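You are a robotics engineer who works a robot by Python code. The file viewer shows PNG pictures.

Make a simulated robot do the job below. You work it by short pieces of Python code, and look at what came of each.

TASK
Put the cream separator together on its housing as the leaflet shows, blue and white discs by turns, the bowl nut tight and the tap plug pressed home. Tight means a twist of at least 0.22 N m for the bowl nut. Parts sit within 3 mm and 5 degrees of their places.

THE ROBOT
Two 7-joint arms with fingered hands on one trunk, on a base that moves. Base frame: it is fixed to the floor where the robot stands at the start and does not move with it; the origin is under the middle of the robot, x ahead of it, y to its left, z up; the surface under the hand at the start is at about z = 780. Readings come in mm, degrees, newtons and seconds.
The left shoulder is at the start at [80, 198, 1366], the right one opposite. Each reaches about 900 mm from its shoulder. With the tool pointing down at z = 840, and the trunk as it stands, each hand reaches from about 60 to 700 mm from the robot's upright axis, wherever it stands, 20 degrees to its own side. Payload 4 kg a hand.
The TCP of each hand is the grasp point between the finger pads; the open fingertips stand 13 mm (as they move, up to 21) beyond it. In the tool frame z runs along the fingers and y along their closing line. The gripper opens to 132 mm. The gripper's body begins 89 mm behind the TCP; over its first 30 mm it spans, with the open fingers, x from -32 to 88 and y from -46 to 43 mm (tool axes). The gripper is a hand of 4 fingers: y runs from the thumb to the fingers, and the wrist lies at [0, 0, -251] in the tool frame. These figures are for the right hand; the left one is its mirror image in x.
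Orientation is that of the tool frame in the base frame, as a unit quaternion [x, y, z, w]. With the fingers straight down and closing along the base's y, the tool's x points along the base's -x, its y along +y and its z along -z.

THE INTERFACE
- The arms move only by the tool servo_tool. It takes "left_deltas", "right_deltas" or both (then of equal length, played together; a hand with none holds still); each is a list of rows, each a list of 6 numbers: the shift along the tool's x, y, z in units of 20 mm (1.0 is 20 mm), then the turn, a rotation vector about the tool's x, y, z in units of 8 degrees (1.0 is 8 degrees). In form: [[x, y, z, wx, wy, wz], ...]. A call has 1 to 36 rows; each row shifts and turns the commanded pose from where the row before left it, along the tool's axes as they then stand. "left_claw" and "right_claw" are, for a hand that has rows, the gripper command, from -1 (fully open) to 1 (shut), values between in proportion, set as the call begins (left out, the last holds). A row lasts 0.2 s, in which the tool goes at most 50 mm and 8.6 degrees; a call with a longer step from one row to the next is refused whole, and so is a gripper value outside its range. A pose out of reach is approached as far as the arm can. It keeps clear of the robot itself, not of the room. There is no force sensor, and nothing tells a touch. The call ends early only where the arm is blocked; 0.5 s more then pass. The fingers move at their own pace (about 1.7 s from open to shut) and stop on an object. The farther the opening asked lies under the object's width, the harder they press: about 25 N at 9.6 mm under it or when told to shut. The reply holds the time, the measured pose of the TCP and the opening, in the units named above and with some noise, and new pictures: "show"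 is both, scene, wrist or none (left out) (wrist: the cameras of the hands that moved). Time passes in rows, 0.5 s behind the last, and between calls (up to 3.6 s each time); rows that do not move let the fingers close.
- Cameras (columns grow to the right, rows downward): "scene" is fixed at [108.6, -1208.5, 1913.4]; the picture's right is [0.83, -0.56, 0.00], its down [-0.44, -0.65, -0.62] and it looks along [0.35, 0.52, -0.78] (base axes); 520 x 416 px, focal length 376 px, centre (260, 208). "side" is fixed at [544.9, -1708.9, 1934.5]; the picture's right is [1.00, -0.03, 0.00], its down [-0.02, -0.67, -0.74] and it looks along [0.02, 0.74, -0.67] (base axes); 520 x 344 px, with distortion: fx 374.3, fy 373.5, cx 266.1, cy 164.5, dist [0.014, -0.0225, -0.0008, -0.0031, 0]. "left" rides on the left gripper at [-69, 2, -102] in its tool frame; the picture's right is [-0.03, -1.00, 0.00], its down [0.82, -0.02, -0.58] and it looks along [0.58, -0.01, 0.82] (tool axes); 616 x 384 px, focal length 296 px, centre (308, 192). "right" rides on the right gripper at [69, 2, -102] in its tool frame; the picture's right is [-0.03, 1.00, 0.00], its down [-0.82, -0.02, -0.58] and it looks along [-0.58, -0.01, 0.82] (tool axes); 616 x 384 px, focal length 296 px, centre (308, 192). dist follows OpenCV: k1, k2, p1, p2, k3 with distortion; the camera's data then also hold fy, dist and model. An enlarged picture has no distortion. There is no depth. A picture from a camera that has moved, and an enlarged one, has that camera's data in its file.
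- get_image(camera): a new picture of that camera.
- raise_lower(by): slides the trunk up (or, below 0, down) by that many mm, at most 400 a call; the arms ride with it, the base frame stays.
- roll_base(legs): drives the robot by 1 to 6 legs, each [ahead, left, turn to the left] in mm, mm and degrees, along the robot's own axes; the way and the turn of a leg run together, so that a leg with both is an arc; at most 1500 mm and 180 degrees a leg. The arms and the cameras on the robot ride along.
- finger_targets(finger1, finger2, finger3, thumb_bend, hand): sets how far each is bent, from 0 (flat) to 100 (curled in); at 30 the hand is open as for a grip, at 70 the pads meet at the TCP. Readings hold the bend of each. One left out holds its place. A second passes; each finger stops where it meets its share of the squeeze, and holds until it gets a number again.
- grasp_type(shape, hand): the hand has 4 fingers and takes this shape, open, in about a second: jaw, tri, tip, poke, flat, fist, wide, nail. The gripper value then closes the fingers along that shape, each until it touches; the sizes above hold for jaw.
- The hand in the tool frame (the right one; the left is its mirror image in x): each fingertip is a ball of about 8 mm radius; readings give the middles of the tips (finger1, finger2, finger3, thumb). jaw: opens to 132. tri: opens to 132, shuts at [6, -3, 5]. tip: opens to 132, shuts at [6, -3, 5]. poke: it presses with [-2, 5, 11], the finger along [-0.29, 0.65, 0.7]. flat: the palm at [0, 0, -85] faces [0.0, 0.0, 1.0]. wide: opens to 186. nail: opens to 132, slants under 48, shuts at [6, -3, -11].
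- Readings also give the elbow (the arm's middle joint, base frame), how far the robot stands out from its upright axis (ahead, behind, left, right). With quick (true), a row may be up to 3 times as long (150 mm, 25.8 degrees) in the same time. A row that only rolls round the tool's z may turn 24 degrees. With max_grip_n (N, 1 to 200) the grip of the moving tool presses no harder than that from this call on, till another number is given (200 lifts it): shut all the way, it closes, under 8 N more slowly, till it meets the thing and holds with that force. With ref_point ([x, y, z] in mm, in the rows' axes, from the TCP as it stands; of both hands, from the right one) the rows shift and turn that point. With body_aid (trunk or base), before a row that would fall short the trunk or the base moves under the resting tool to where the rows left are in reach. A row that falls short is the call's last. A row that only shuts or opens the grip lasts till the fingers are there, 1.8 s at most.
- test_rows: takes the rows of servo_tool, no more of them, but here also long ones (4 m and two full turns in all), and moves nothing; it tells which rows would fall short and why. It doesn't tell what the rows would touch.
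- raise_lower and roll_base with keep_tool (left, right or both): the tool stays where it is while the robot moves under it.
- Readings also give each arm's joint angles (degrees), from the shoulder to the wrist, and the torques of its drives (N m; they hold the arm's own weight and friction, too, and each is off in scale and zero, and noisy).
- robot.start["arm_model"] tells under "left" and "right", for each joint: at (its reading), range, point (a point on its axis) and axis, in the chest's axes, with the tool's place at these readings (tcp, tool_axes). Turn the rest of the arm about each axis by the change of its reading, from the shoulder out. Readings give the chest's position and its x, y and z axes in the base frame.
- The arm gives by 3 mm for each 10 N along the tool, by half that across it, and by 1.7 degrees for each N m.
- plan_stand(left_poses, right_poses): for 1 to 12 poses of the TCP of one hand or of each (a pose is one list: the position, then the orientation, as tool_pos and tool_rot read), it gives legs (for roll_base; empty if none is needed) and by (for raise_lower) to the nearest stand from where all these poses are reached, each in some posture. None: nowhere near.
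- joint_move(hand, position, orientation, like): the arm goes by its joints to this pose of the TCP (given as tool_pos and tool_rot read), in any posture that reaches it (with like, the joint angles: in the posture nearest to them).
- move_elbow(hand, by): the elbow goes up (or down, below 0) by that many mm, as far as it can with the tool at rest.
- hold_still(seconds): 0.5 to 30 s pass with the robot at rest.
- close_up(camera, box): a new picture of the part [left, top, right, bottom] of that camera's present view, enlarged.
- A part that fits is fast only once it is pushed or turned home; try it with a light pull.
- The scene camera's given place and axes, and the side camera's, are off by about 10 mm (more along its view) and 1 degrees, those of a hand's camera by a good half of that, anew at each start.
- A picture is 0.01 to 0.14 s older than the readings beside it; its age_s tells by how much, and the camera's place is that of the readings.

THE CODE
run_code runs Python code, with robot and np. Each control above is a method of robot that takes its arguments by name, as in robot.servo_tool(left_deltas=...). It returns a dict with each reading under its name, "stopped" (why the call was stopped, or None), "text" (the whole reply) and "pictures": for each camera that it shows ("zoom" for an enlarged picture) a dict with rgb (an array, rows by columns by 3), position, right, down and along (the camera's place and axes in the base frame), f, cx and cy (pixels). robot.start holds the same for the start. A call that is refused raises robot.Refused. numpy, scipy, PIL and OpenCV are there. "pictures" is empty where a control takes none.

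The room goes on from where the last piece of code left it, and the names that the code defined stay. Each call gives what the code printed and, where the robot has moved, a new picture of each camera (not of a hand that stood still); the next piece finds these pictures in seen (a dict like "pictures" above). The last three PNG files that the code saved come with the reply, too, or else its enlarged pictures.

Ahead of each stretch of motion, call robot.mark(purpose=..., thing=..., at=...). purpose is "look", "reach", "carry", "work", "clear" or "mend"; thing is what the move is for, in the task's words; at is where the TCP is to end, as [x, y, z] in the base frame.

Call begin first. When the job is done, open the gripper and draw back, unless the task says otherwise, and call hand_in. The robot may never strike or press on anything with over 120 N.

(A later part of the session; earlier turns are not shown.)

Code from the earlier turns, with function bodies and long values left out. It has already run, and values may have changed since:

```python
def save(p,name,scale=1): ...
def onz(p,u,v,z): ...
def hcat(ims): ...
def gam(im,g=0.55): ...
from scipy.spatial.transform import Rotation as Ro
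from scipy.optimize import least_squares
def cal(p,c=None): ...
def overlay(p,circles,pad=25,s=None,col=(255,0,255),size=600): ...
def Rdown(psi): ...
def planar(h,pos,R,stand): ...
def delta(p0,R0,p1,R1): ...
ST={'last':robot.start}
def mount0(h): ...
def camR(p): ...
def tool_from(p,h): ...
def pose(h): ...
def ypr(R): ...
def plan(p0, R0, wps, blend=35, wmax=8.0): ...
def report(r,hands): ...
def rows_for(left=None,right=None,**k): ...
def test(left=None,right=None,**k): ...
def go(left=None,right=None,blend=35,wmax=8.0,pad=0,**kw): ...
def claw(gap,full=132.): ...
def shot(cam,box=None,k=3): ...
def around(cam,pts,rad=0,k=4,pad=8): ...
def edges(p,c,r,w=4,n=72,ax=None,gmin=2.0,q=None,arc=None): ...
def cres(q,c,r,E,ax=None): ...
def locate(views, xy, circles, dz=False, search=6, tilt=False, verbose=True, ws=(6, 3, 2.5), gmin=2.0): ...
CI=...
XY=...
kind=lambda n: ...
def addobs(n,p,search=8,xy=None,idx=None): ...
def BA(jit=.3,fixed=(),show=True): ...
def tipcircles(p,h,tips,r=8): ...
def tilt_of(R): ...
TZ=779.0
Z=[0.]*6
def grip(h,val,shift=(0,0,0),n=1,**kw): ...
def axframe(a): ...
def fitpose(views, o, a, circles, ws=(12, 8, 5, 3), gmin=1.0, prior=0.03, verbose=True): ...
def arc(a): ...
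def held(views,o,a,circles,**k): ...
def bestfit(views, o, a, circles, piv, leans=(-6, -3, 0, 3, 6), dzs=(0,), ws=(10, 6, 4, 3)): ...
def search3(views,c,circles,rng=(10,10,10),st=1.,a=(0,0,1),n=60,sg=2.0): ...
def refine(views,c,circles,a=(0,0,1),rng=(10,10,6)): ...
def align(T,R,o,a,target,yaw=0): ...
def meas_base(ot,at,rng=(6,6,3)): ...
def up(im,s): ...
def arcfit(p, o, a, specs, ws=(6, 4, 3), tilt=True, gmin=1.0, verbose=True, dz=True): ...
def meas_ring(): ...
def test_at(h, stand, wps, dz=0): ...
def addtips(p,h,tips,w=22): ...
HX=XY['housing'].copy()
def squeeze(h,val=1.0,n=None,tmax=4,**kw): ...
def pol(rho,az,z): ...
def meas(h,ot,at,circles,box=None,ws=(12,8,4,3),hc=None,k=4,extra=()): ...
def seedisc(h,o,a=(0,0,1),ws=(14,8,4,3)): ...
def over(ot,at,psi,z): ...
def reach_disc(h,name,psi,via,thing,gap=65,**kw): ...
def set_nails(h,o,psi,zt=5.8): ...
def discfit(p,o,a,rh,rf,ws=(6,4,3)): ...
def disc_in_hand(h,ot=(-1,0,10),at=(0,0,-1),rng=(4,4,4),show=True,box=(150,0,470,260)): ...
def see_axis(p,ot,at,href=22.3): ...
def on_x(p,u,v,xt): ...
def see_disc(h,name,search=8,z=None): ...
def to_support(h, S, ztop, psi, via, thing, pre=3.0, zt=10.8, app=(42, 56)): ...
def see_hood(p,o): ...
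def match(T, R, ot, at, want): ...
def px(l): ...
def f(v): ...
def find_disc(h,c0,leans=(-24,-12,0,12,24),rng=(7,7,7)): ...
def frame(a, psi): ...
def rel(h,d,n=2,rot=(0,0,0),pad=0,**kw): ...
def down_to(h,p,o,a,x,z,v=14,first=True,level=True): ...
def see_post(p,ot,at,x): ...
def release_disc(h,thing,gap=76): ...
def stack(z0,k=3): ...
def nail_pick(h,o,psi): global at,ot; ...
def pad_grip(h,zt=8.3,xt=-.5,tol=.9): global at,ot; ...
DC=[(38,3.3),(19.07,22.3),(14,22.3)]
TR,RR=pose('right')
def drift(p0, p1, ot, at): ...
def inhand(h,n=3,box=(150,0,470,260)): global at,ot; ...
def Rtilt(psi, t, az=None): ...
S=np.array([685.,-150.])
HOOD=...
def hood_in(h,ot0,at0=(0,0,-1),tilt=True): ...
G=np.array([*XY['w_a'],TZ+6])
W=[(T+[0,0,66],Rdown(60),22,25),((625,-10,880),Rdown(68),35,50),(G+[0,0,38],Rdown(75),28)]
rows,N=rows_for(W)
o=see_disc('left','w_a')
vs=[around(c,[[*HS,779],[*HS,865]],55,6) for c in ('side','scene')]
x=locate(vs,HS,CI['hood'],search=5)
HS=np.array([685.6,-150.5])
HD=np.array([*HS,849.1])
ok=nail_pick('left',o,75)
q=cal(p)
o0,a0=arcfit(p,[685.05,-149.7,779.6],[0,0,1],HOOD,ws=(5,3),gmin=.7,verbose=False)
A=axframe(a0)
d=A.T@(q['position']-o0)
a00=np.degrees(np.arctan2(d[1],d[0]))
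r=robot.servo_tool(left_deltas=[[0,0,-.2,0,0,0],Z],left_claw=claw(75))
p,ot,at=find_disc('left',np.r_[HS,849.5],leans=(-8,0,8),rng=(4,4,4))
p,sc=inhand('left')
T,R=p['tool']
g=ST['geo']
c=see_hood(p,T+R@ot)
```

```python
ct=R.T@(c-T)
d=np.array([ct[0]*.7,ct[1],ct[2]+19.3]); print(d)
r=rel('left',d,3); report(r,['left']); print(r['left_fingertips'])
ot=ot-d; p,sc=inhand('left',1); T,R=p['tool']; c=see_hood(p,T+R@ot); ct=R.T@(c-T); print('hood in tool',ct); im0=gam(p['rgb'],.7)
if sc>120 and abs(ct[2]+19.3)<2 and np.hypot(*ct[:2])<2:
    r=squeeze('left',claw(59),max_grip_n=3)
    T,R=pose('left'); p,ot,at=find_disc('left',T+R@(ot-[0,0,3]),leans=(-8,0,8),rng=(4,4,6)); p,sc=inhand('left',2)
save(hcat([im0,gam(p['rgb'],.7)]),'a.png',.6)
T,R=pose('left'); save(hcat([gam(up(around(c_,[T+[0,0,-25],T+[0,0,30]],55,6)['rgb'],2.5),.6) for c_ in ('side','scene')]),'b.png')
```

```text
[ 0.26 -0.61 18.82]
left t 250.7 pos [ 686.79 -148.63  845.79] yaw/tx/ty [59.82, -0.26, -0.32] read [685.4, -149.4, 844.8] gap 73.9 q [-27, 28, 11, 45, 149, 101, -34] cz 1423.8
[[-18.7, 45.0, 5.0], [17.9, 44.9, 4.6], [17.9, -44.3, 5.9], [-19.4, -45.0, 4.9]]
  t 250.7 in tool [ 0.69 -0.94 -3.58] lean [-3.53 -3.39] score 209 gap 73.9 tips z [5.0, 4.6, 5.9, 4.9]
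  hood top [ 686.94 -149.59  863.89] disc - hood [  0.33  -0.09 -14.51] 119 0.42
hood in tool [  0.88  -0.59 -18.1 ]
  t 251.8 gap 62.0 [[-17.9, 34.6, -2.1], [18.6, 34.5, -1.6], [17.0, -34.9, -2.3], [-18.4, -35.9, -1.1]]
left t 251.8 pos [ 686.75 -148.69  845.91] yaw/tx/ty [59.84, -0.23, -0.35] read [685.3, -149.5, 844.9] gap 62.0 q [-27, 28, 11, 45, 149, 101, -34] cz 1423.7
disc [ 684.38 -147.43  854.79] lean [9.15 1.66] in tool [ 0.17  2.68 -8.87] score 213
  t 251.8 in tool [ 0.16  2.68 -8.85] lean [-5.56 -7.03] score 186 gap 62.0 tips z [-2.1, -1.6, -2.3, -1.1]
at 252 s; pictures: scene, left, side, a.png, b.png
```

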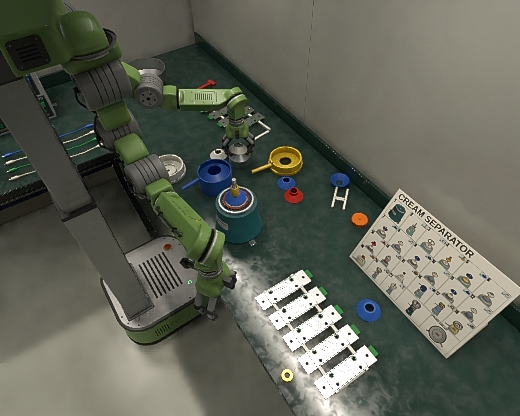

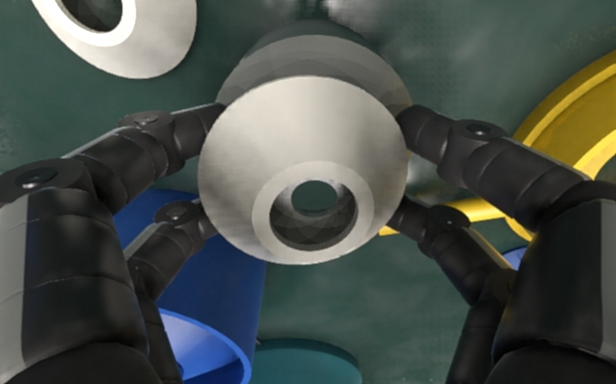

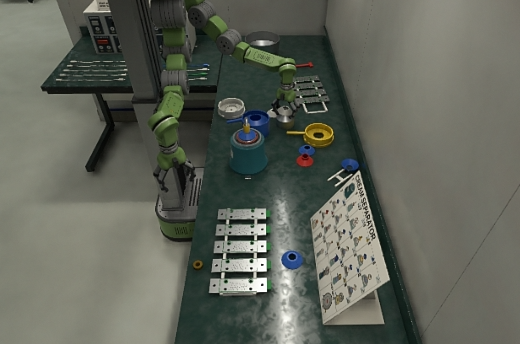

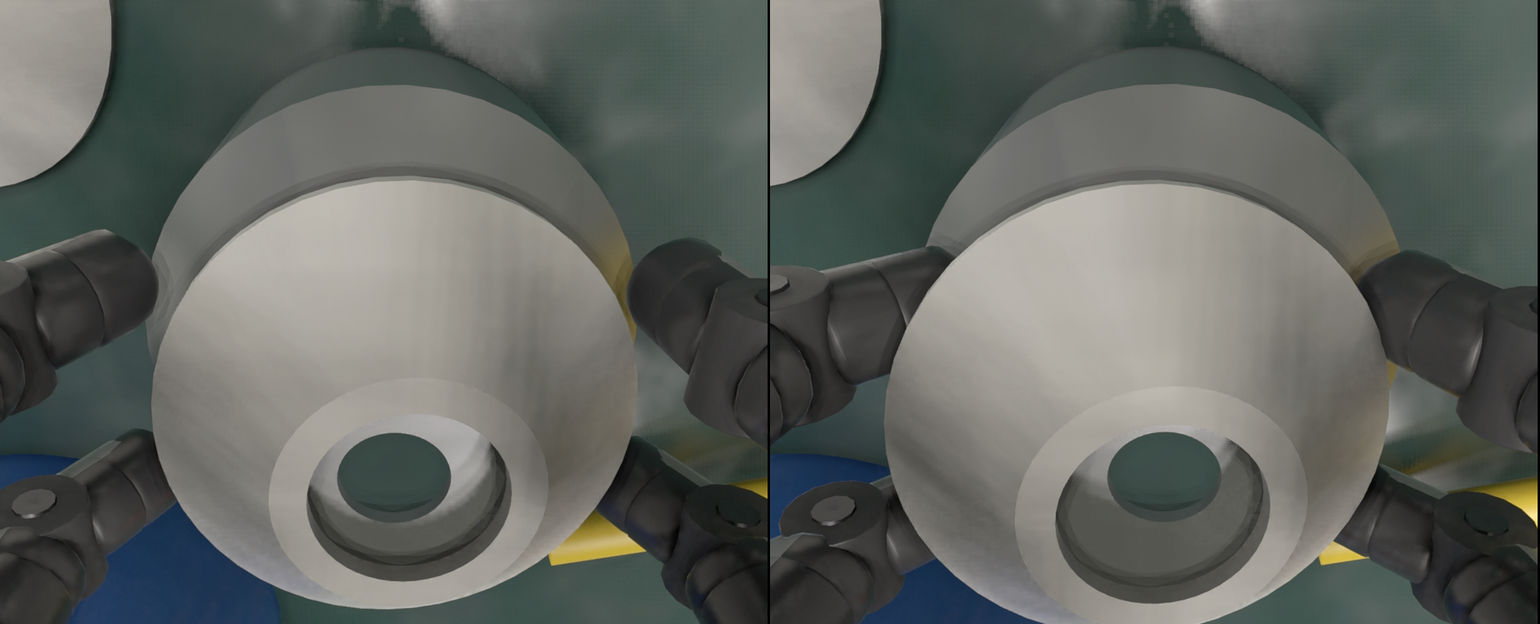

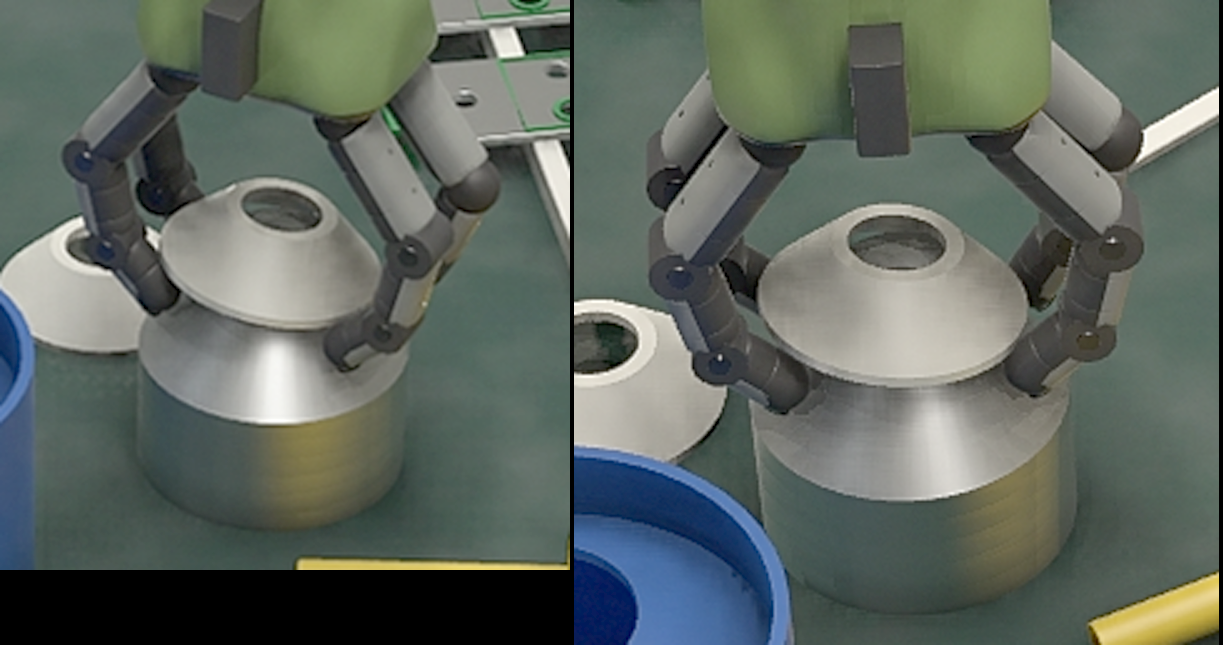

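```python
robot.mark(purpose='carry',thing='white disc',at=[float(HX[0]),float(HX[1]),1040.])
r=robot.servo_tool(left_deltas=[[0,0,-.3,0,0,0],Z,Z],left_claw=claw(52)); report(r,['left']); print(r['left_fingertips'])
T,R=pose('left'); p,ot,at=find_disc('left',T+R@(ot-[0,0,3]),leans=(-16,-8,0,8,16),rng=(5,5,7)); p,sc=inhand('left',2,box=(130,0,490,330))
def under(ot,at,tips):
    # for each fingertip: how far its middle lies outside the rim, and under the rim's lower edge (disc axes)
    out=[]
    for t in np.array(tips,float):
        d=t-ot; hh=d@at; out.append((round(float(np.linalg.norm(d-hh*at)-38),1),round(float(-hh),1)))
    return out
print(under(ot,at,r['left_fingertips']))
save(gam(p['rgb'],.7),'a.png',.5)
T,R=pose('left'); save(hcat([gam(up(around(c_,[T+[0,0,-25],T+[0,0,30]],55,6)['rgb'],2.5),.6) for c_ in ('side','scene')]),'b.png')
```

```text
left t 252.9 pos [ 686.82 -150.11  852.54] yaw/tx/ty [59.83, -0.25, -0.37] read [687.4, -149.1, 850.7] gap 56.6 q [-27, 27, 12, 46, 148, 102, -35] cz 1423.7
[[-17.9, 31.5, -5.8], [17.4, 31.4, -3.7], [17.7, -31.9, -5.3], [-19.0, -34.1, -4.6]]
disc [ 683.1  -147.28  865.82] lean [ 8.97 -0.38] in tool [ -0.48   4.65 -13.29] score 223
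  t 252.9 in tool [ -0.48   4.65 -13.28] lean [-3.72 -7.9 ] score 200 gap 56.6 tips z [-5.8, -3.7, -5.3, -4.6]
[(-6.7, 10.0), (-7.6, 14.3), (3.4, 4.0), (5.8, 2.1)]
at 253 s; pictures: scene, left, side, a.png, b.png
```

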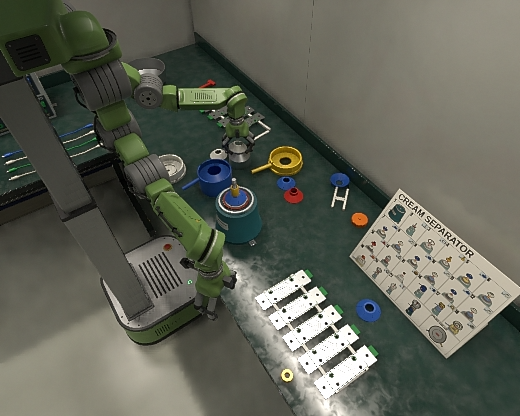

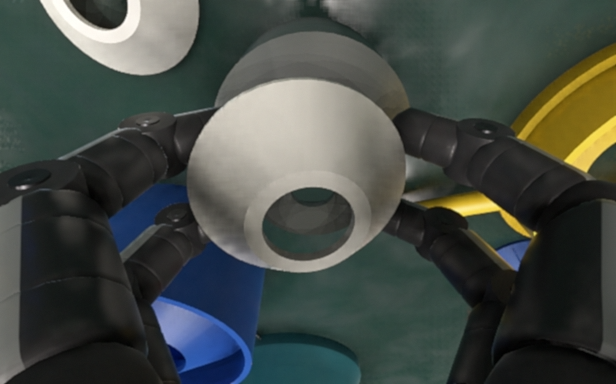

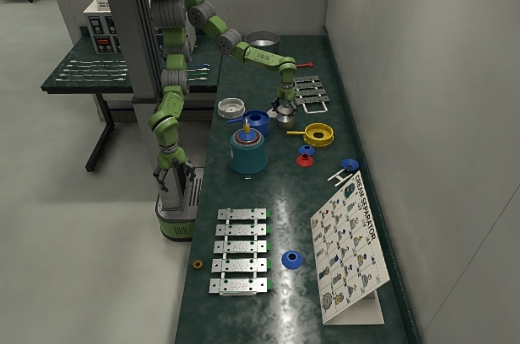

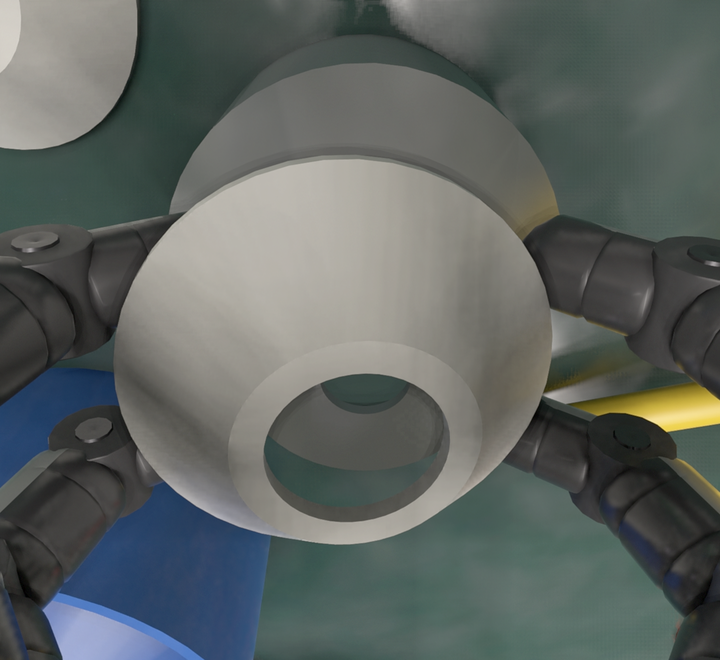

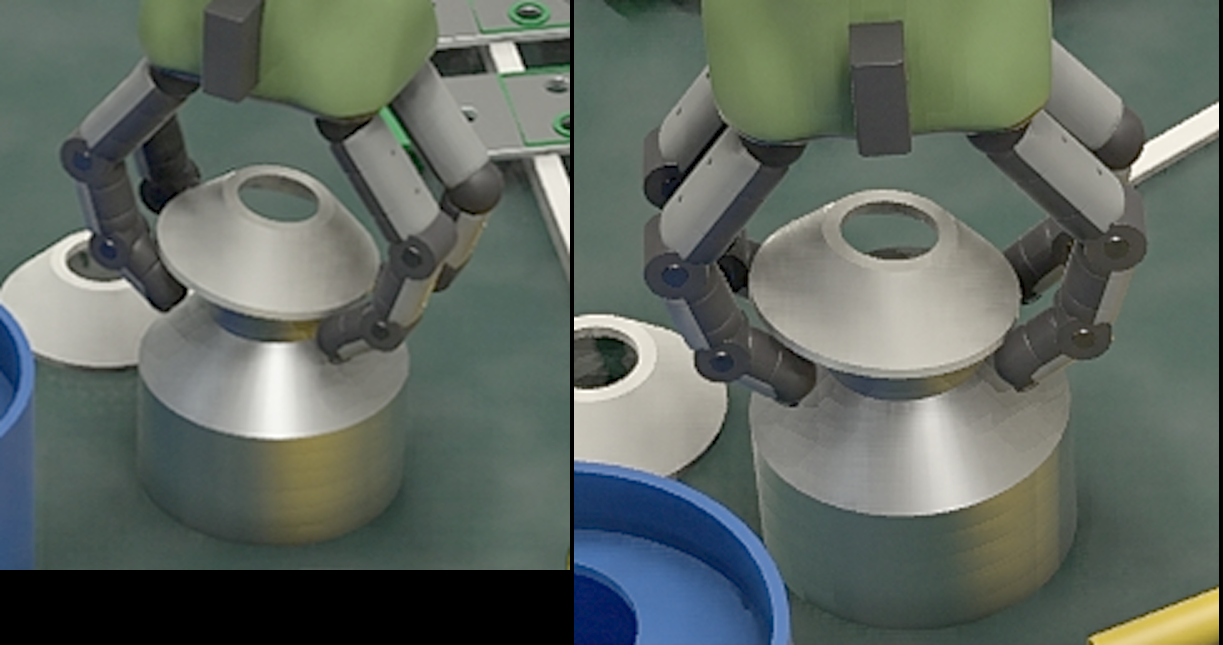

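```python
T,R=pose('left'); Tp,Rp=over(ot,at,60,1060); print(Tp,ypr(Rp))
W1=[(T+[0,0,22],R,10,10),(pol(548,-36,935),R,18)]
W2=[(pol(584,-51,Tp[2]),Rp,20,30),(Tp,Rp,16)]
if test(left=W1+W2,wmax=5):
    r=go(left=W1,wmax=5); p,sc=inhand('left',2,box=(130,0,490,330)); print(r['left_fingertips'],under(ot,at,r['left_fingertips']))
    save(gam(p['rgb'],.7),'a.png',.5)
```

```text
[ 503.21 -444.05 1047.48] (np.float64(60.257242706228915), np.float64(8.707311021823262), np.float64(-0.7171589073112058))
26 rows: every row is in reach
left t 255.2 pos [ 670.59 -235.35  935.75] yaw/tx/ty [59.82, -0.26, -0.28] read [670.1, -234.1, 934.2] gap 51.3 q [-36, 30, 18, 46, 141, 117, -34] cz 1422.3
  t 255.2 in tool [-3.83  1.25 -8.16] lean [-4.16 -8.03] score 24 gap 51.3 tips z [-8.0, -7.8, -8.1, -7.9]
[[-18.3, 32.9, -8.0], [17.9, 34.0, -7.8], [17.7, -33.4, -8.1], [-19.1, -35.2, -7.9]] [(-3.4, 3.5), (0.8, 6.5), (2.7, -3.2), (1.1, -5.9)]
at 256 s; pictures: scene, left, side, a.png
```

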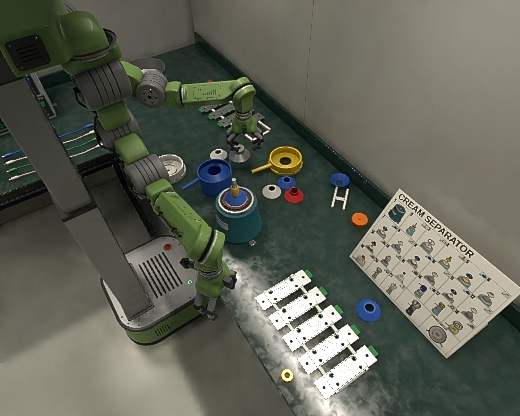

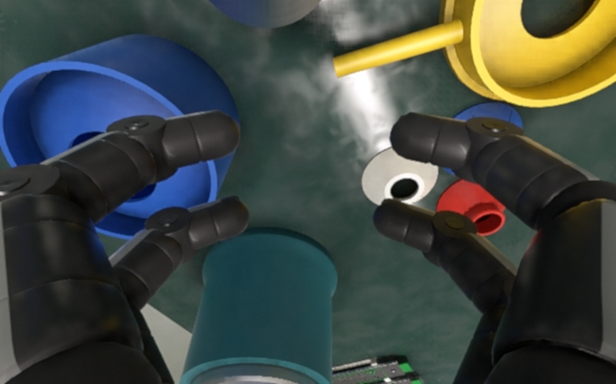

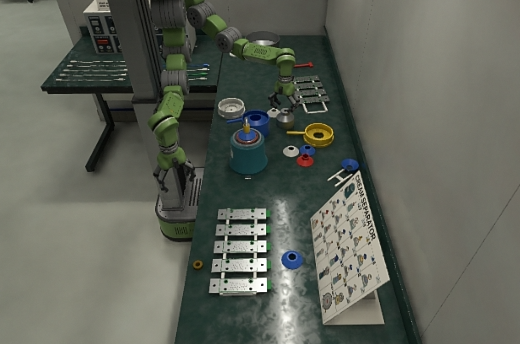

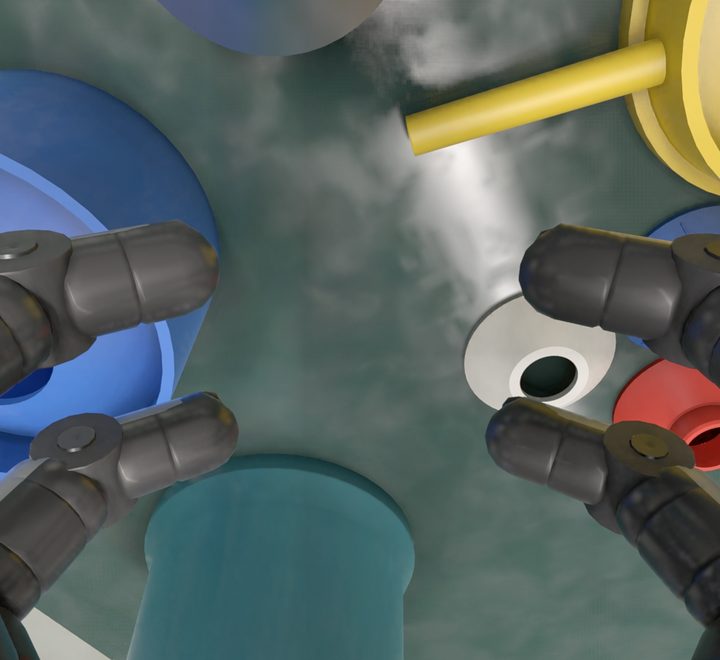

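```python
vs=[around(c,[[690,-370,780],[775,-369,790],[757,-443,800],[686,-150,865]],55,5) for c in ('side','scene')]
c,e=refine(vs,[692,-375,TZ],DC,rng=(25,25,0)); print('w_a',c,e); XY['w_a']=c[:2]
c2,e=refine(vs,[*XY['b_b'],TZ],DC,rng=(6,6,0)); print('b_b',c2,e)
x=locate(vs,XY['red'],CI['red']); x=locate(vs,HS,CI['hood'])
save(hcat([overlay(v,[(*k[:2],TZ+h,r) for r,h in DC for k in (c,c2)],150,size=550) for v in vs]),'a.png')
lane3=[((412,648,785),Rdown(170)),((450,520,785),Rdown(160)),((560,370,785),Rdown(140)),((600,200,785),Rdown(120)),((580,70,785),Rdown(110))]
for stand in ((200,10),(230,10)):
    test_at('left',stand,[((640,100,900),Rdown(110)),((560,400,900),Rdown(140))]+lane3)
    for dz in (-180,-200,-220):
        print(dz,end=' '); test_at('left',stand,[((640,100,900),Rdown(110)),((560,450,900),Rdown(140)),((429,809,823),Rdown(170)),((429,809,785),Rdown(170))]+lane3[:4],dz=dz)
```

```text
w_a [ 699.6 -372.4  779. ] 5.496782447783648
b_b [ 777.63 -368.76  779.  ] 5.072151594396244
  fit [758.37, -443.17, -0.0, -0.0, 0.0] n 269 med px 0.23
  fit [686.26, -150.62, -0.0, 0.0, 0.0] n 199 med px 0.24
(200, 10) every row is in reach
-180 (200, 10) left hand would fall short: row 2, 3, 4, 5, 6, 7, 8 (row 2: the arm would meet the robot's body; short by 212.0 mm and 18.0 degrees; another posture of the arm reaches the last pose; with body_aid the robot looks for a place from which the rows are in reach)
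-200 (200, 10) left hand would fall short: row 2, 3, 4, 5, 6, 7, 8 (row 2: joint 3, 6 at its end (1 is at the shoulder); short by 325.0 mm and 27.0 degrees; another posture of the arm reaches the last pose; with body_aid the robot looks for a place from which the rows are in reach)
-220 (200, 10) left hand would fall short: row 1, 2, 3, 4, 5, 6, 7, 8 (row 1: joint 3, 6 at its end (1 is at the shoulder); short by 16.0 mm and 3.0 degrees; another posture of the arm reaches the last pose; with body_aid the robot looks for a place from which the rows are in reach)
(230, 10) every row is in reach
-180 (230, 10) left hand would fall short: row 2, 3, 4, 5, 6, 7, 8 (row 2: the arm would meet the robot's body; short by 219.0 mm and 18.0 degrees; another posture of the arm reaches the last pose; with body_aid the robot looks for a place from which the rows are in reach)
-200 (230, 10) left hand would fall short: row 1, 2, 3, 4, 5, 6, 7, 8 (row 1: joint 3, 6 at its end (1 is at the shoulder); short by 7.0 mm and 1.0 degrees; another posture of the arm reaches the last pose; with body_aid the robot looks for a place from which the rows are in reach)
-220 (230, 10) left hand would fall short: row 1, 2, 3, 4, 5, 6, 7, 8 (row 1: joint 3, 6 at its end (1 is at the shoulder); short by 32.0 mm and 5.0 degrees; another posture of the arm reaches the last pose; with body_aid the robot looks for a place from which the rows are in reach)
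at 256 s; pictures: scene, side, a.png
```

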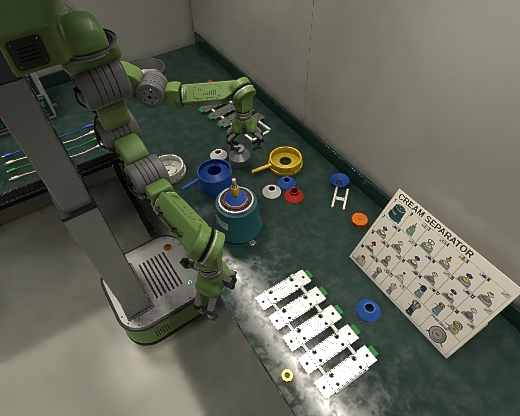

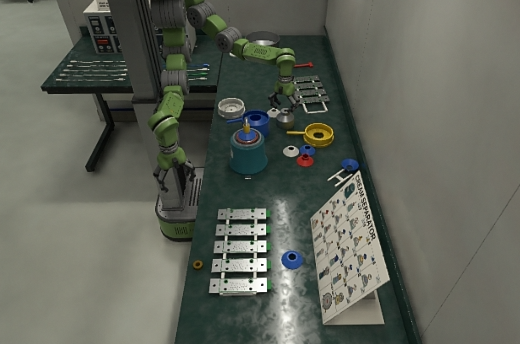

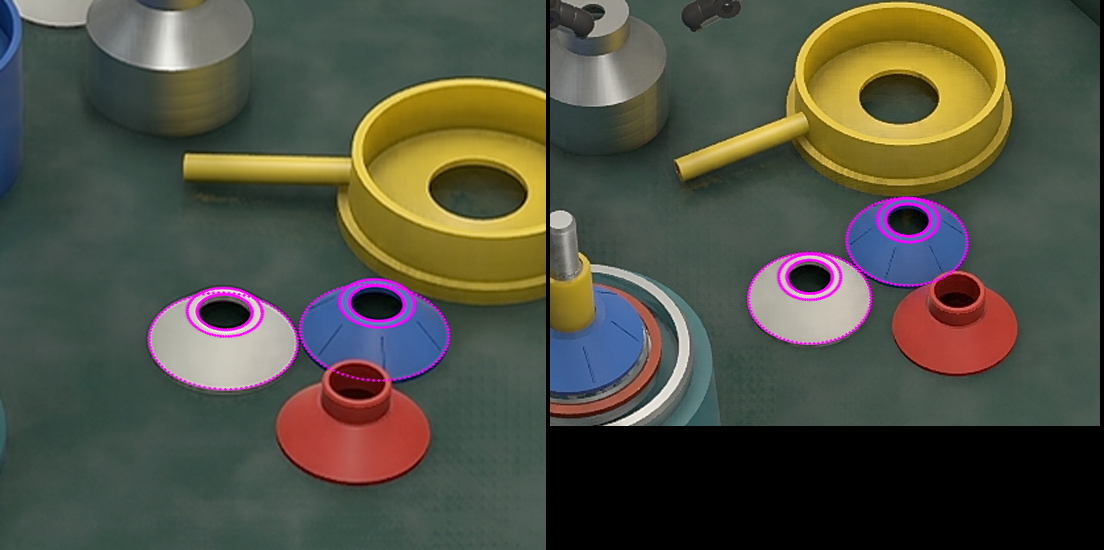

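```python
XY['b_b']=c2[:2]; XY['red']=np.array([758.4,-443.2]); HS=np.array([686.2,-150.6]); XY['hood']=HS
print(TR, ST['last']['stands out'])
lane3=[((412,648,785),Rdown(170)),((450,520,785),Rdown(160)),((580,390,785),Rdown(140)),((650,220,785),Rdown(120)),((600,70,785),Rdown(110))]
test_at('left',(250,0),[((690,150,900),Rdown(100)),((580,450,900),Rdown(140)),((412,648,823),Rdown(170))]+lane3)
for dz in (-200,-220):
    test_at('left',(250,0),[((800,200,900),Rdown(100)),((660,600,900),Rdown(140)),((429,809,823),Rdown(170)),((429,809,785),Rdown(170)),((410,680,785),Rdown(170))],dz=dz)
robot.mark(purpose='reach',thing='far white discs',at=[412.,648.,785.])
r=robot.roll_base(legs=[[100,110,0]]); ST['last']=r; print(r['stopped'],r['robot x, y, heading'],r['t'])
vs=[around(c,[[412,648,780],[429,809,790],[590,660,915],[720,660,780]],60,6) for c in ('side','scene')]
save(hcat([gam(up(v['rgb'],1.3),.7) for v in vs]),'b.png')
```

```text
[ 248.46 -754.2   985.59] [599.0, 275.0, 289.0, 704.0]
(250, 0) every row is in reach
(250, 0) every row is in reach
(250, 0) every row is in reach
None [251.7, -3.9, 0.4] 257.9
at 258 s; pictures: scene, right, left, side, b.png
```

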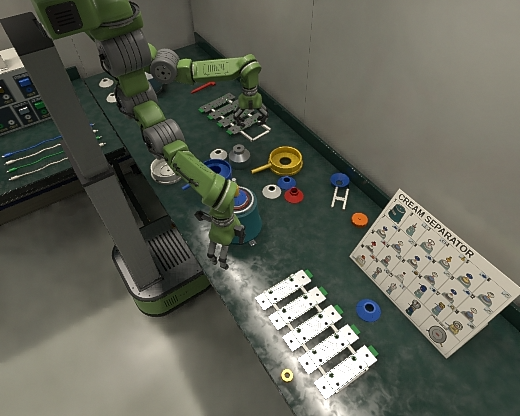

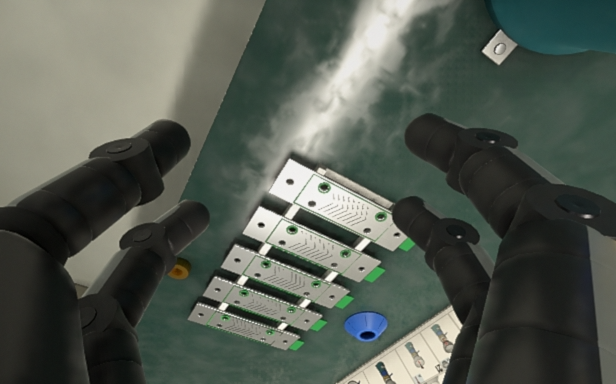

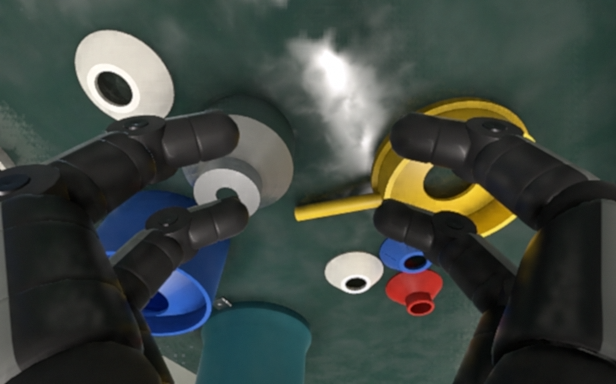

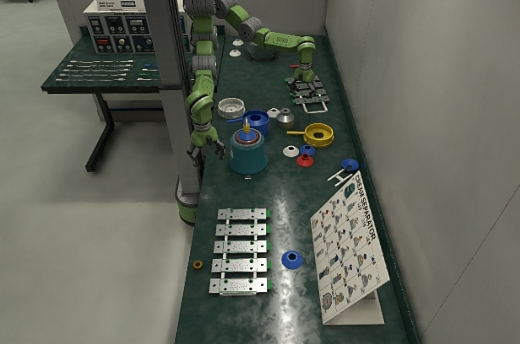

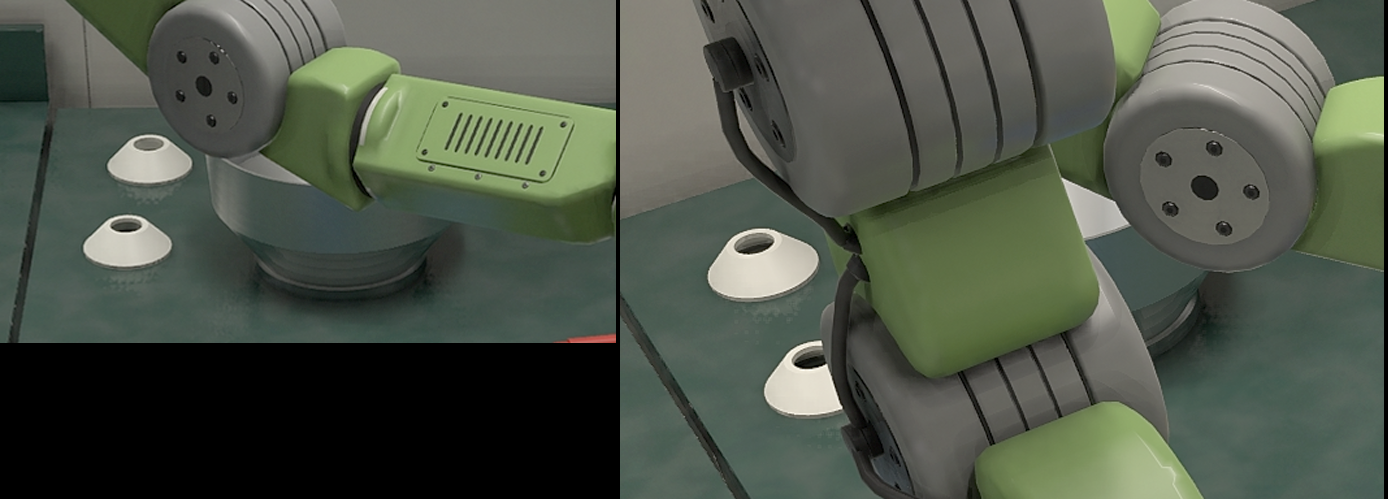

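```python
for n in ('w3','w4'):
    v2=[around(c,[[*XY[n],780],[*XY[n],800]],50,6) for c in ('side','scene')]
    c,e=refine(v2,[*XY[n],TZ],DC,rng=(12,12,0)); print(n,c,e); XY[n]=c[:2]
q=cal(vs[0]); 
for u,v,z in ((259/1.3,268/1.3,783),(428/1.3,268/1.3,783),(343/1.3,297/1.3,779),(208/1.3,150/1.3,914),(213/1.3,205/1.3,840)): print(onz(q,u,v,z))
OB={'housing':(*HX,86,919),'rim':(*HX,62,933),'stack':(*HX,46,960),'post':(*HX,14,1030),'bsp':(534,-212,67,868),'fch':(*XY['fch'],74,820),'yel':(*XY['yel'],74,820),'hood':(*HS,46,835),'hoodn':(*HS,26,864),'tank':(598,660,114,920),'red':(*XY['red'],30,815),'float':(*XY['float'],31,805)}
def handpts(h,g):
    m=-1 if h=='left' else 1; y=g/2+8; tz=5-16*np.clip((70-g)/22,0,1) if SHAPE[h]=='nail' else 5; P=[]
    for sx in (-18,18):
        for sy in (-1,1): P+=[(sx,sy*y,tz,10),(sx,sy*(y+15),tz-16,11),(sx,sy*(y*.7+34),-44,13),(sx,sy*(y*.35+32),-62,12),(sx,sy*30,-80,14),(sx*.6,sy*22,-108,27)]
    P+=[(0,0,-140,45),(69*m,2,-112,24),(60*m,0,-150,28),(0,0,-190,48),(0,0,-251,55),(-42*m,0,-105,15)]
    return np.array(P,float)
SHAPE={'left':'nail','right':'jaw'}
def clear(h,W,g,load=None,skip=(),start=None,**k):
    p,R=start or pose(h); rows=plan(p,R,W,**k); P=handpts(h,g)
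    if load is not None: P=np.vstack([P,load])
    best={}
    for i,d in enumerate(rows):
        p=p+R@np.array(d[:3])*20; R=R@Ro.from_rotvec(np.radians(np.array(d[3:])*8)).as_matrix(); X=p+P[:,:3]@R.T
        for n,(x,y,r,zt) in OB.items():
            if n in skip: continue
            a=np.hypot(X[:,0]-x,X[:,1]-y)-r; b=X[:,2]-zt; dd=np.where((a<0)&(b<0),np.maximum(a,b),np.hypot(np.maximum(a,0),np.maximum(b,0)))-P[:,3]
            if n not in best or dd.min()<best[n][0]: best[n]=(round(float(dd.min())),i)
    print('clearance',{n:v for n,v in best.items() if v[0]<30})
G=np.array([*XY['w3'],TZ+6]); psi=175
W=[((700,150,925),Rdown(100),45,80),((560,420,905),Rdown(140),45,80),((425,560,865),Rdown(168),40,40),(G+[0,0,38],Rdown(psi),25)]
clear('left',W+[(G,Rdown(psi),10)],65); test(left=W+[(G,Rdown(psi),10)])
save(gam(vs[0]['rgb'],.7),'a.png')
```

```text
w3 [407.11 652.58 779.  ] 3.9346013352982188
w4 [422.4  812.83 779.  ] 4.643138505191494
[520.41 605.19 783.  ]
[664.45 598.32 783.  ]
[590.79 557.26 779.  ]
[483.11 549.9  914.  ]
[483.62 606.67 840.  ]
clearance {'tank': (4, 16)}
27 rows: every row is in reach
at 258 s; pictures: scene, side, a.png
```

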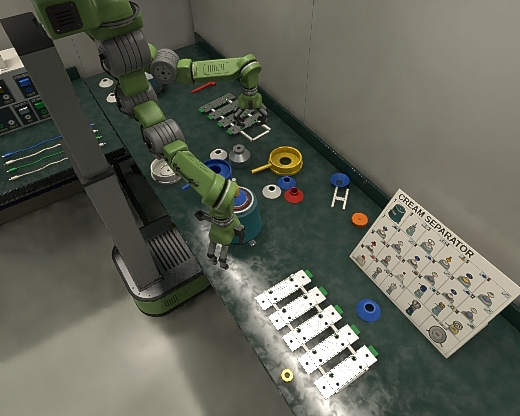

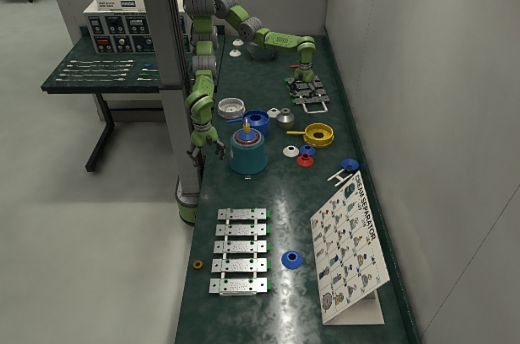

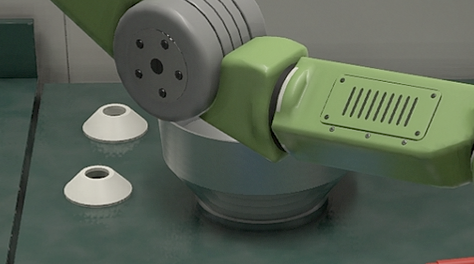

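```python
OB['tank']=(592,630,113,935)
W=[((700,130,925),Rdown(100),45,90),((540,385,905),Rdown(145),45,90),((412,540,868),Rdown(172),40,50),(G+[0,0,38],Rdown(psi),25)]
clear('left',W+[(G,Rdown(psi),10)],65)
TR,RR=pose('right'); WR=[(TR+[-15,0,65],RR,8)]
if test(left=W+[(G,Rdown(psi),10)],right=WR):
    robot.mark(purpose='reach',thing='white disc',at=[float(v) for v in G])
    r=go(left=W,right=WR,left_claw=claw(65),max_grip_n=6); print(r['left_fingertips'])
    o=see_disc('left','w3')
```

```text
clearance {'tank': (8, 16)}
28 rows: every row is in reach
left t 263.7 pos [404.79 650.81 822.23] yaw/tx/ty [175.06, 0.04, 0.32] read [404.8, 650.8, 821.1] gap 65.1 q [80, 14, 16, 55, 148, 103, -28] cz 1422.8
right t 263.7 pos [ 331.64 -640.76 1051.54] yaw/tx/ty [-59.09, -0.16, -0.13] read [332.0, -641.2, 1053.8] gap 80.3 q [90, -9, 81, 38, 126, 140, 5] cz 1422.8
[[-18.2, 40.8, 1.3], [17.3, 40.3, 1.5], [18.3, -41.4, 0.3], [-19.4, -39.7, 1.4]]
disc [405.94 651.76 779.99] lean [ 0.02 -0.07] in tool [ 1.06 -0.81 42.25] n 308 0.49
at 264 s; pictures: scene, right, left, side, d.png
```

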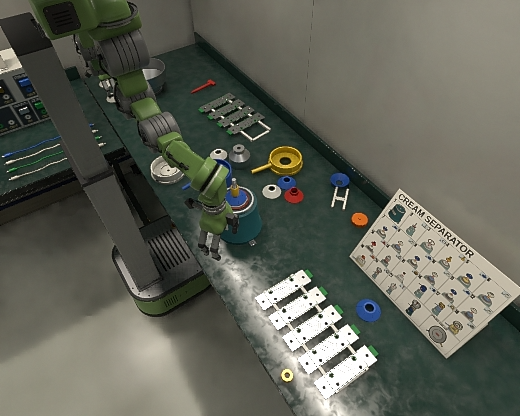

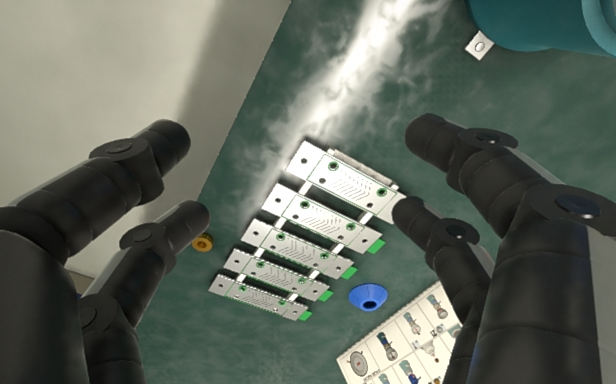

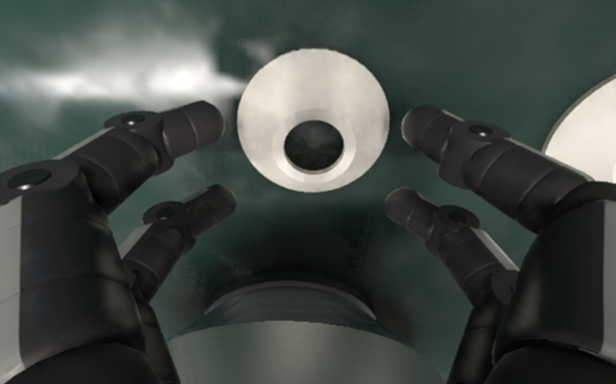

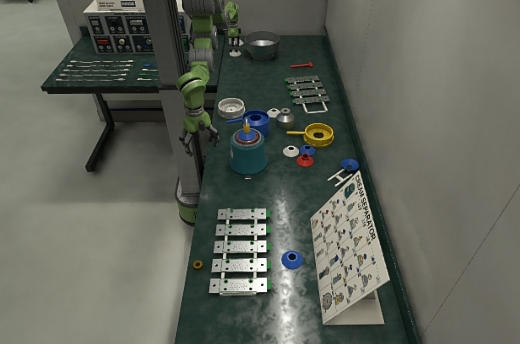

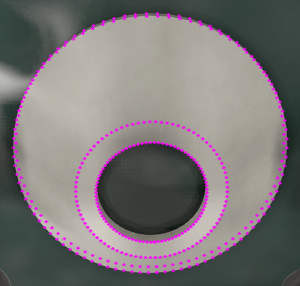

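```python
o[2]=779.5
ok=nail_pick('left',o,psi)
if ok:
    T,R=pose('left'); z=TZ+9+11
    W=[(np.r_[T[:2]+[0,-12],z],Rdown(174),14,8),((415,525,z),Rdown(168),48,70),((545,385,z),Rdown(140),48)]
    clear('left',W,61,wmax=8)
    robot.mark(purpose='carry',thing='white disc',at=[585.,85.,788.])
    r=go(left=W,wmax=8); p,sc=inhand('left'); print(r['left_fingertips'])
    save(gam(p['rgb'],.7),'a.png',.4)
```

```text
left t 265.2 pos [406.67 653.04 790.79] yaw/tx/ty [174.97, 0.32, -0.05] read [407.5, 653.3, 790.9] gap 65.0 q [80, 20, 10, 48, 152, 93, -24] cz 1422.8
  t 266.0 gap 61.7 [[-18.5, 35.7, -0.5], [18.1, 35.6, -0.2], [19.0, -35.9, -0.6], [-18.7, -36.4, -0.5]]
left t 266.0 pos [405.7  654.41 788.35] yaw/tx/ty [174.97, 0.22, 0.15] read [405.5, 654.7, 788.1] gap 61.7 q [80, 20, 10, 48, 152, 93, -24] cz 1424.0
  disc in tool [ 0.47 -0.13  8.96] lean [ 0.31 -0.15] score 194
clearance {'tank': (13, 5)}
left t 269.1 pos [545.4  382.51 797.23] yaw/tx/ty [140.02, 0.19, -0.33] read [544.0, 382.9, 796.0] gap 56.3 q [41, -21, 23, 85, 147, 106, -24] cz 1421.3
  t 269.1 in tool [ 0.05 -6.45  6.77] lean [-1.35 -0.37] score 28 gap 56.3 tips z [-5.1, -5.0, -4.8, -3.7]
[[-18.0, 35.7, -5.1], [17.9, 35.2, -5.0], [17.9, -36.1, -4.8], [-19.5, -35.8, -3.7]]
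at 269 s; pictures: scene, left, side, a.png
```

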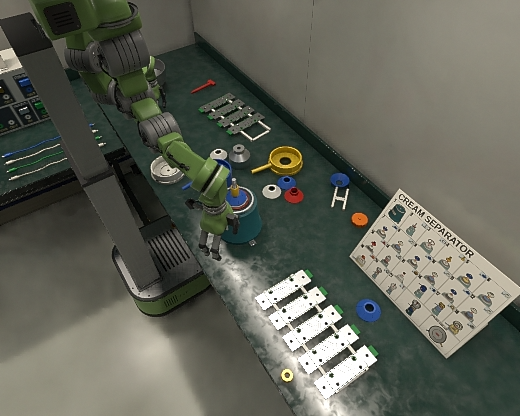

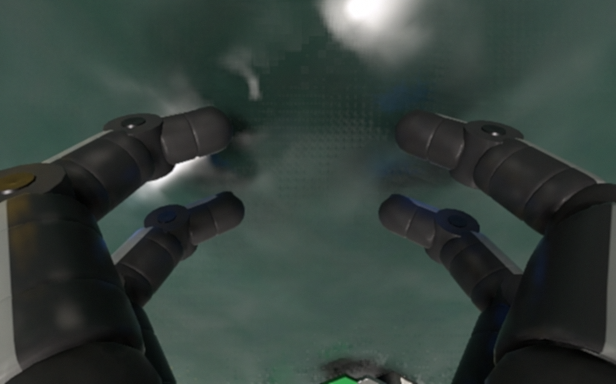

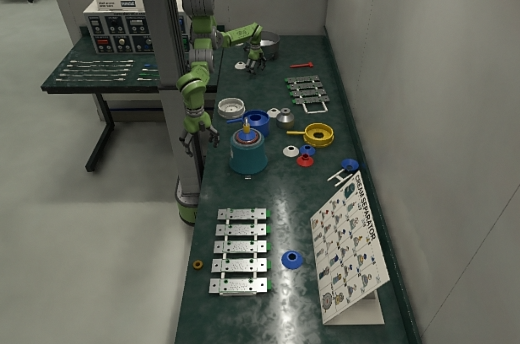

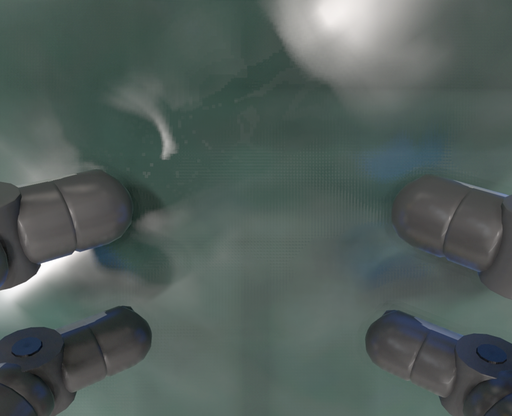

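```python
v2=[around('side',[[440,490,780],[440,490,800]],70,6)]
c,e=refine(v2,[440,490,TZ],DC,rng=(40,50,0)); print(c,e); XY['w3']=c[:2]
G=np.array([*XY['w3'],TZ+6]); psi=160; T,R=pose('left')
W=[(T+[-10,10,22],R,20,15),(G+[0,0,38],Rdown(psi),28)]
clear('left',W+[(G,Rdown(psi),10)],65)
save(overlay(v2[0],[(*c[:2],TZ+h,r) for r,h in DC],60,size=350),'a.png')
if e>2 and test(left=W+[(G,Rdown(psi),10)]):
    robot.mark(purpose='mend',thing='white disc',at=[float(v) for v in G])
    r=go(left=W,left_claw=claw(65)); print(r['left_fingertips'])
    o=see_disc('left','w3')
```

```text
[447. 475. 779.] 2.291865680261077
clearance {'tank': (22, 6)}
10 rows: every row is in reach
left t 271.1 pos [447.67 477.98 824.41] yaw/tx/ty [159.69, -0.3, 0.14] read [447.2, 478.3, 824.8] gap 64.8 q [67, -20, 27, 85, 143, 112, -34] cz 1421.3
[[-17.4, 40.6, 0.7], [17.8, 40.2, 0.7], [17.1, -40.6, 0.7], [-19.1, -39.9, 0.9]]
disc [446.35 475.37 779.63] lean [ 0.02 -0.03] in tool [-0.08  2.92 44.78] n 315 0.49
at 271 s; pictures: scene, left, side, a.png, d.png
```

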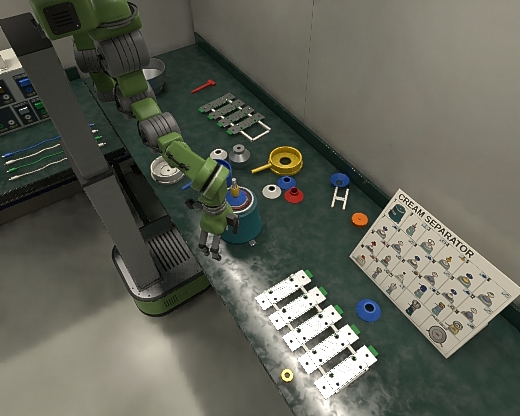

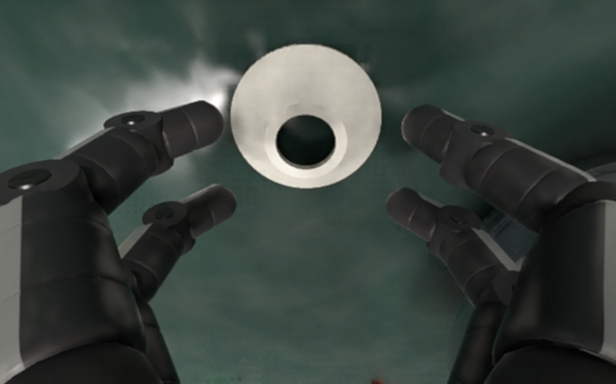

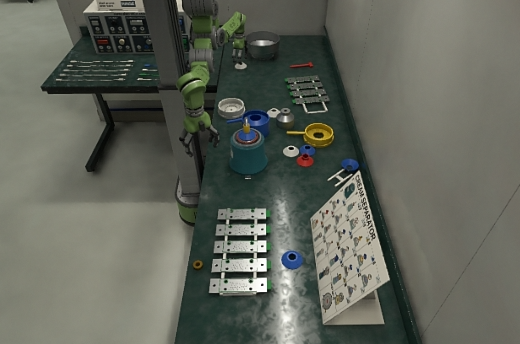

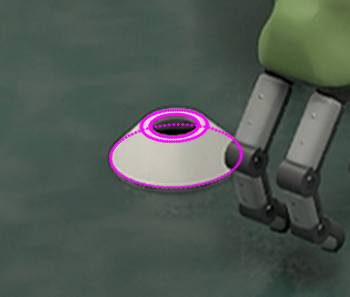

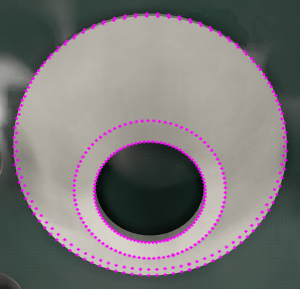

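```python
o[2]=778.6
ok=nail_pick('left',o,psi); ps=[]
if ok:
    robot.mark(purpose='carry',thing='white disc',at=[585.,85.,788.])
    r=rel('left',(0,0,-14),3); ST['last']=r; p,sc=inhand('left'); print(r['left_fingertips']); ps.append(p)
    for i in range(2):
        if sc<120 or ot[2]>12.5: break
        r=robot.hold_still(seconds=2); ST['last']=r; p,sc=inhand('left'); print(r['left_fingertips']); ps.append(p)
    save(hcat([gam(p['rgb'],.7) for p in ps]),'a.png',.4); print(pose('left')[0])
```

```text
left t 272.8 pos [446.6  474.15 790.01] yaw/tx/ty [160.21, -0.0, -0.04] read [445.9, 474.5, 789.7] gap 64.5 q [67, -17, 22, 81, 148, 104, -29] cz 1423.4
  t 273.5 gap 61.2 [[-18.4, 35.6, -1.9], [17.7, 36.0, -2.1], [18.0, -35.3, -2.3], [-19.2, -37.7, -2.1]]
left t 273.5 pos [446.08 474.49 787.92] yaw/tx/ty [160.3, 0.14, 0.1] read [446.4, 473.9, 788.9] gap 61.2 q [67, -17, 22, 81, 148, 103, -29] cz 1424.1
  disc in tool [-0.5   0.13  8.6 ] lean [ 0.19 -0.05] score 205
  t 274.4 in tool [-0.62 -0.43 10.25] lean [-0.92 -0.65] score 199 gap 60.8 tips z [-2.2, -2.6, -1.2, -1.7]
[[-17.5, 35.0, -2.2], [18.1, 35.2, -2.6], [18.2, -35.9, -1.2], [-19.0, -34.6, -1.7]]
  t 276.4 in tool [-0.71 -0.42 10.4 ] lean [ 0.23 -0.34] score 204 gap 60.8 tips z [-0.4, -0.8, -1.2, -1.7]
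[[-17.7, 34.3, -0.4], [18.0, 34.8, -0.8], [18.2, -35.9, -1.2], [-19.0, -34.6, -1.7]]
  t 278.4 in tool [-0.72 -0.42 10.39] lean [ 0.23 -0.35] score 205 gap 60.8 tips z [-3.1, -0.8, -1.2, -1.7]
[[-18.3, 34.8, -3.1], [18.0, 34.8, -0.8], [18.2, -35.9, -1.2], [-19.0, -34.6, -1.7]]
[446.25 472.69 796.66]
at 278 s; pictures: scene, left, side, a.png
```

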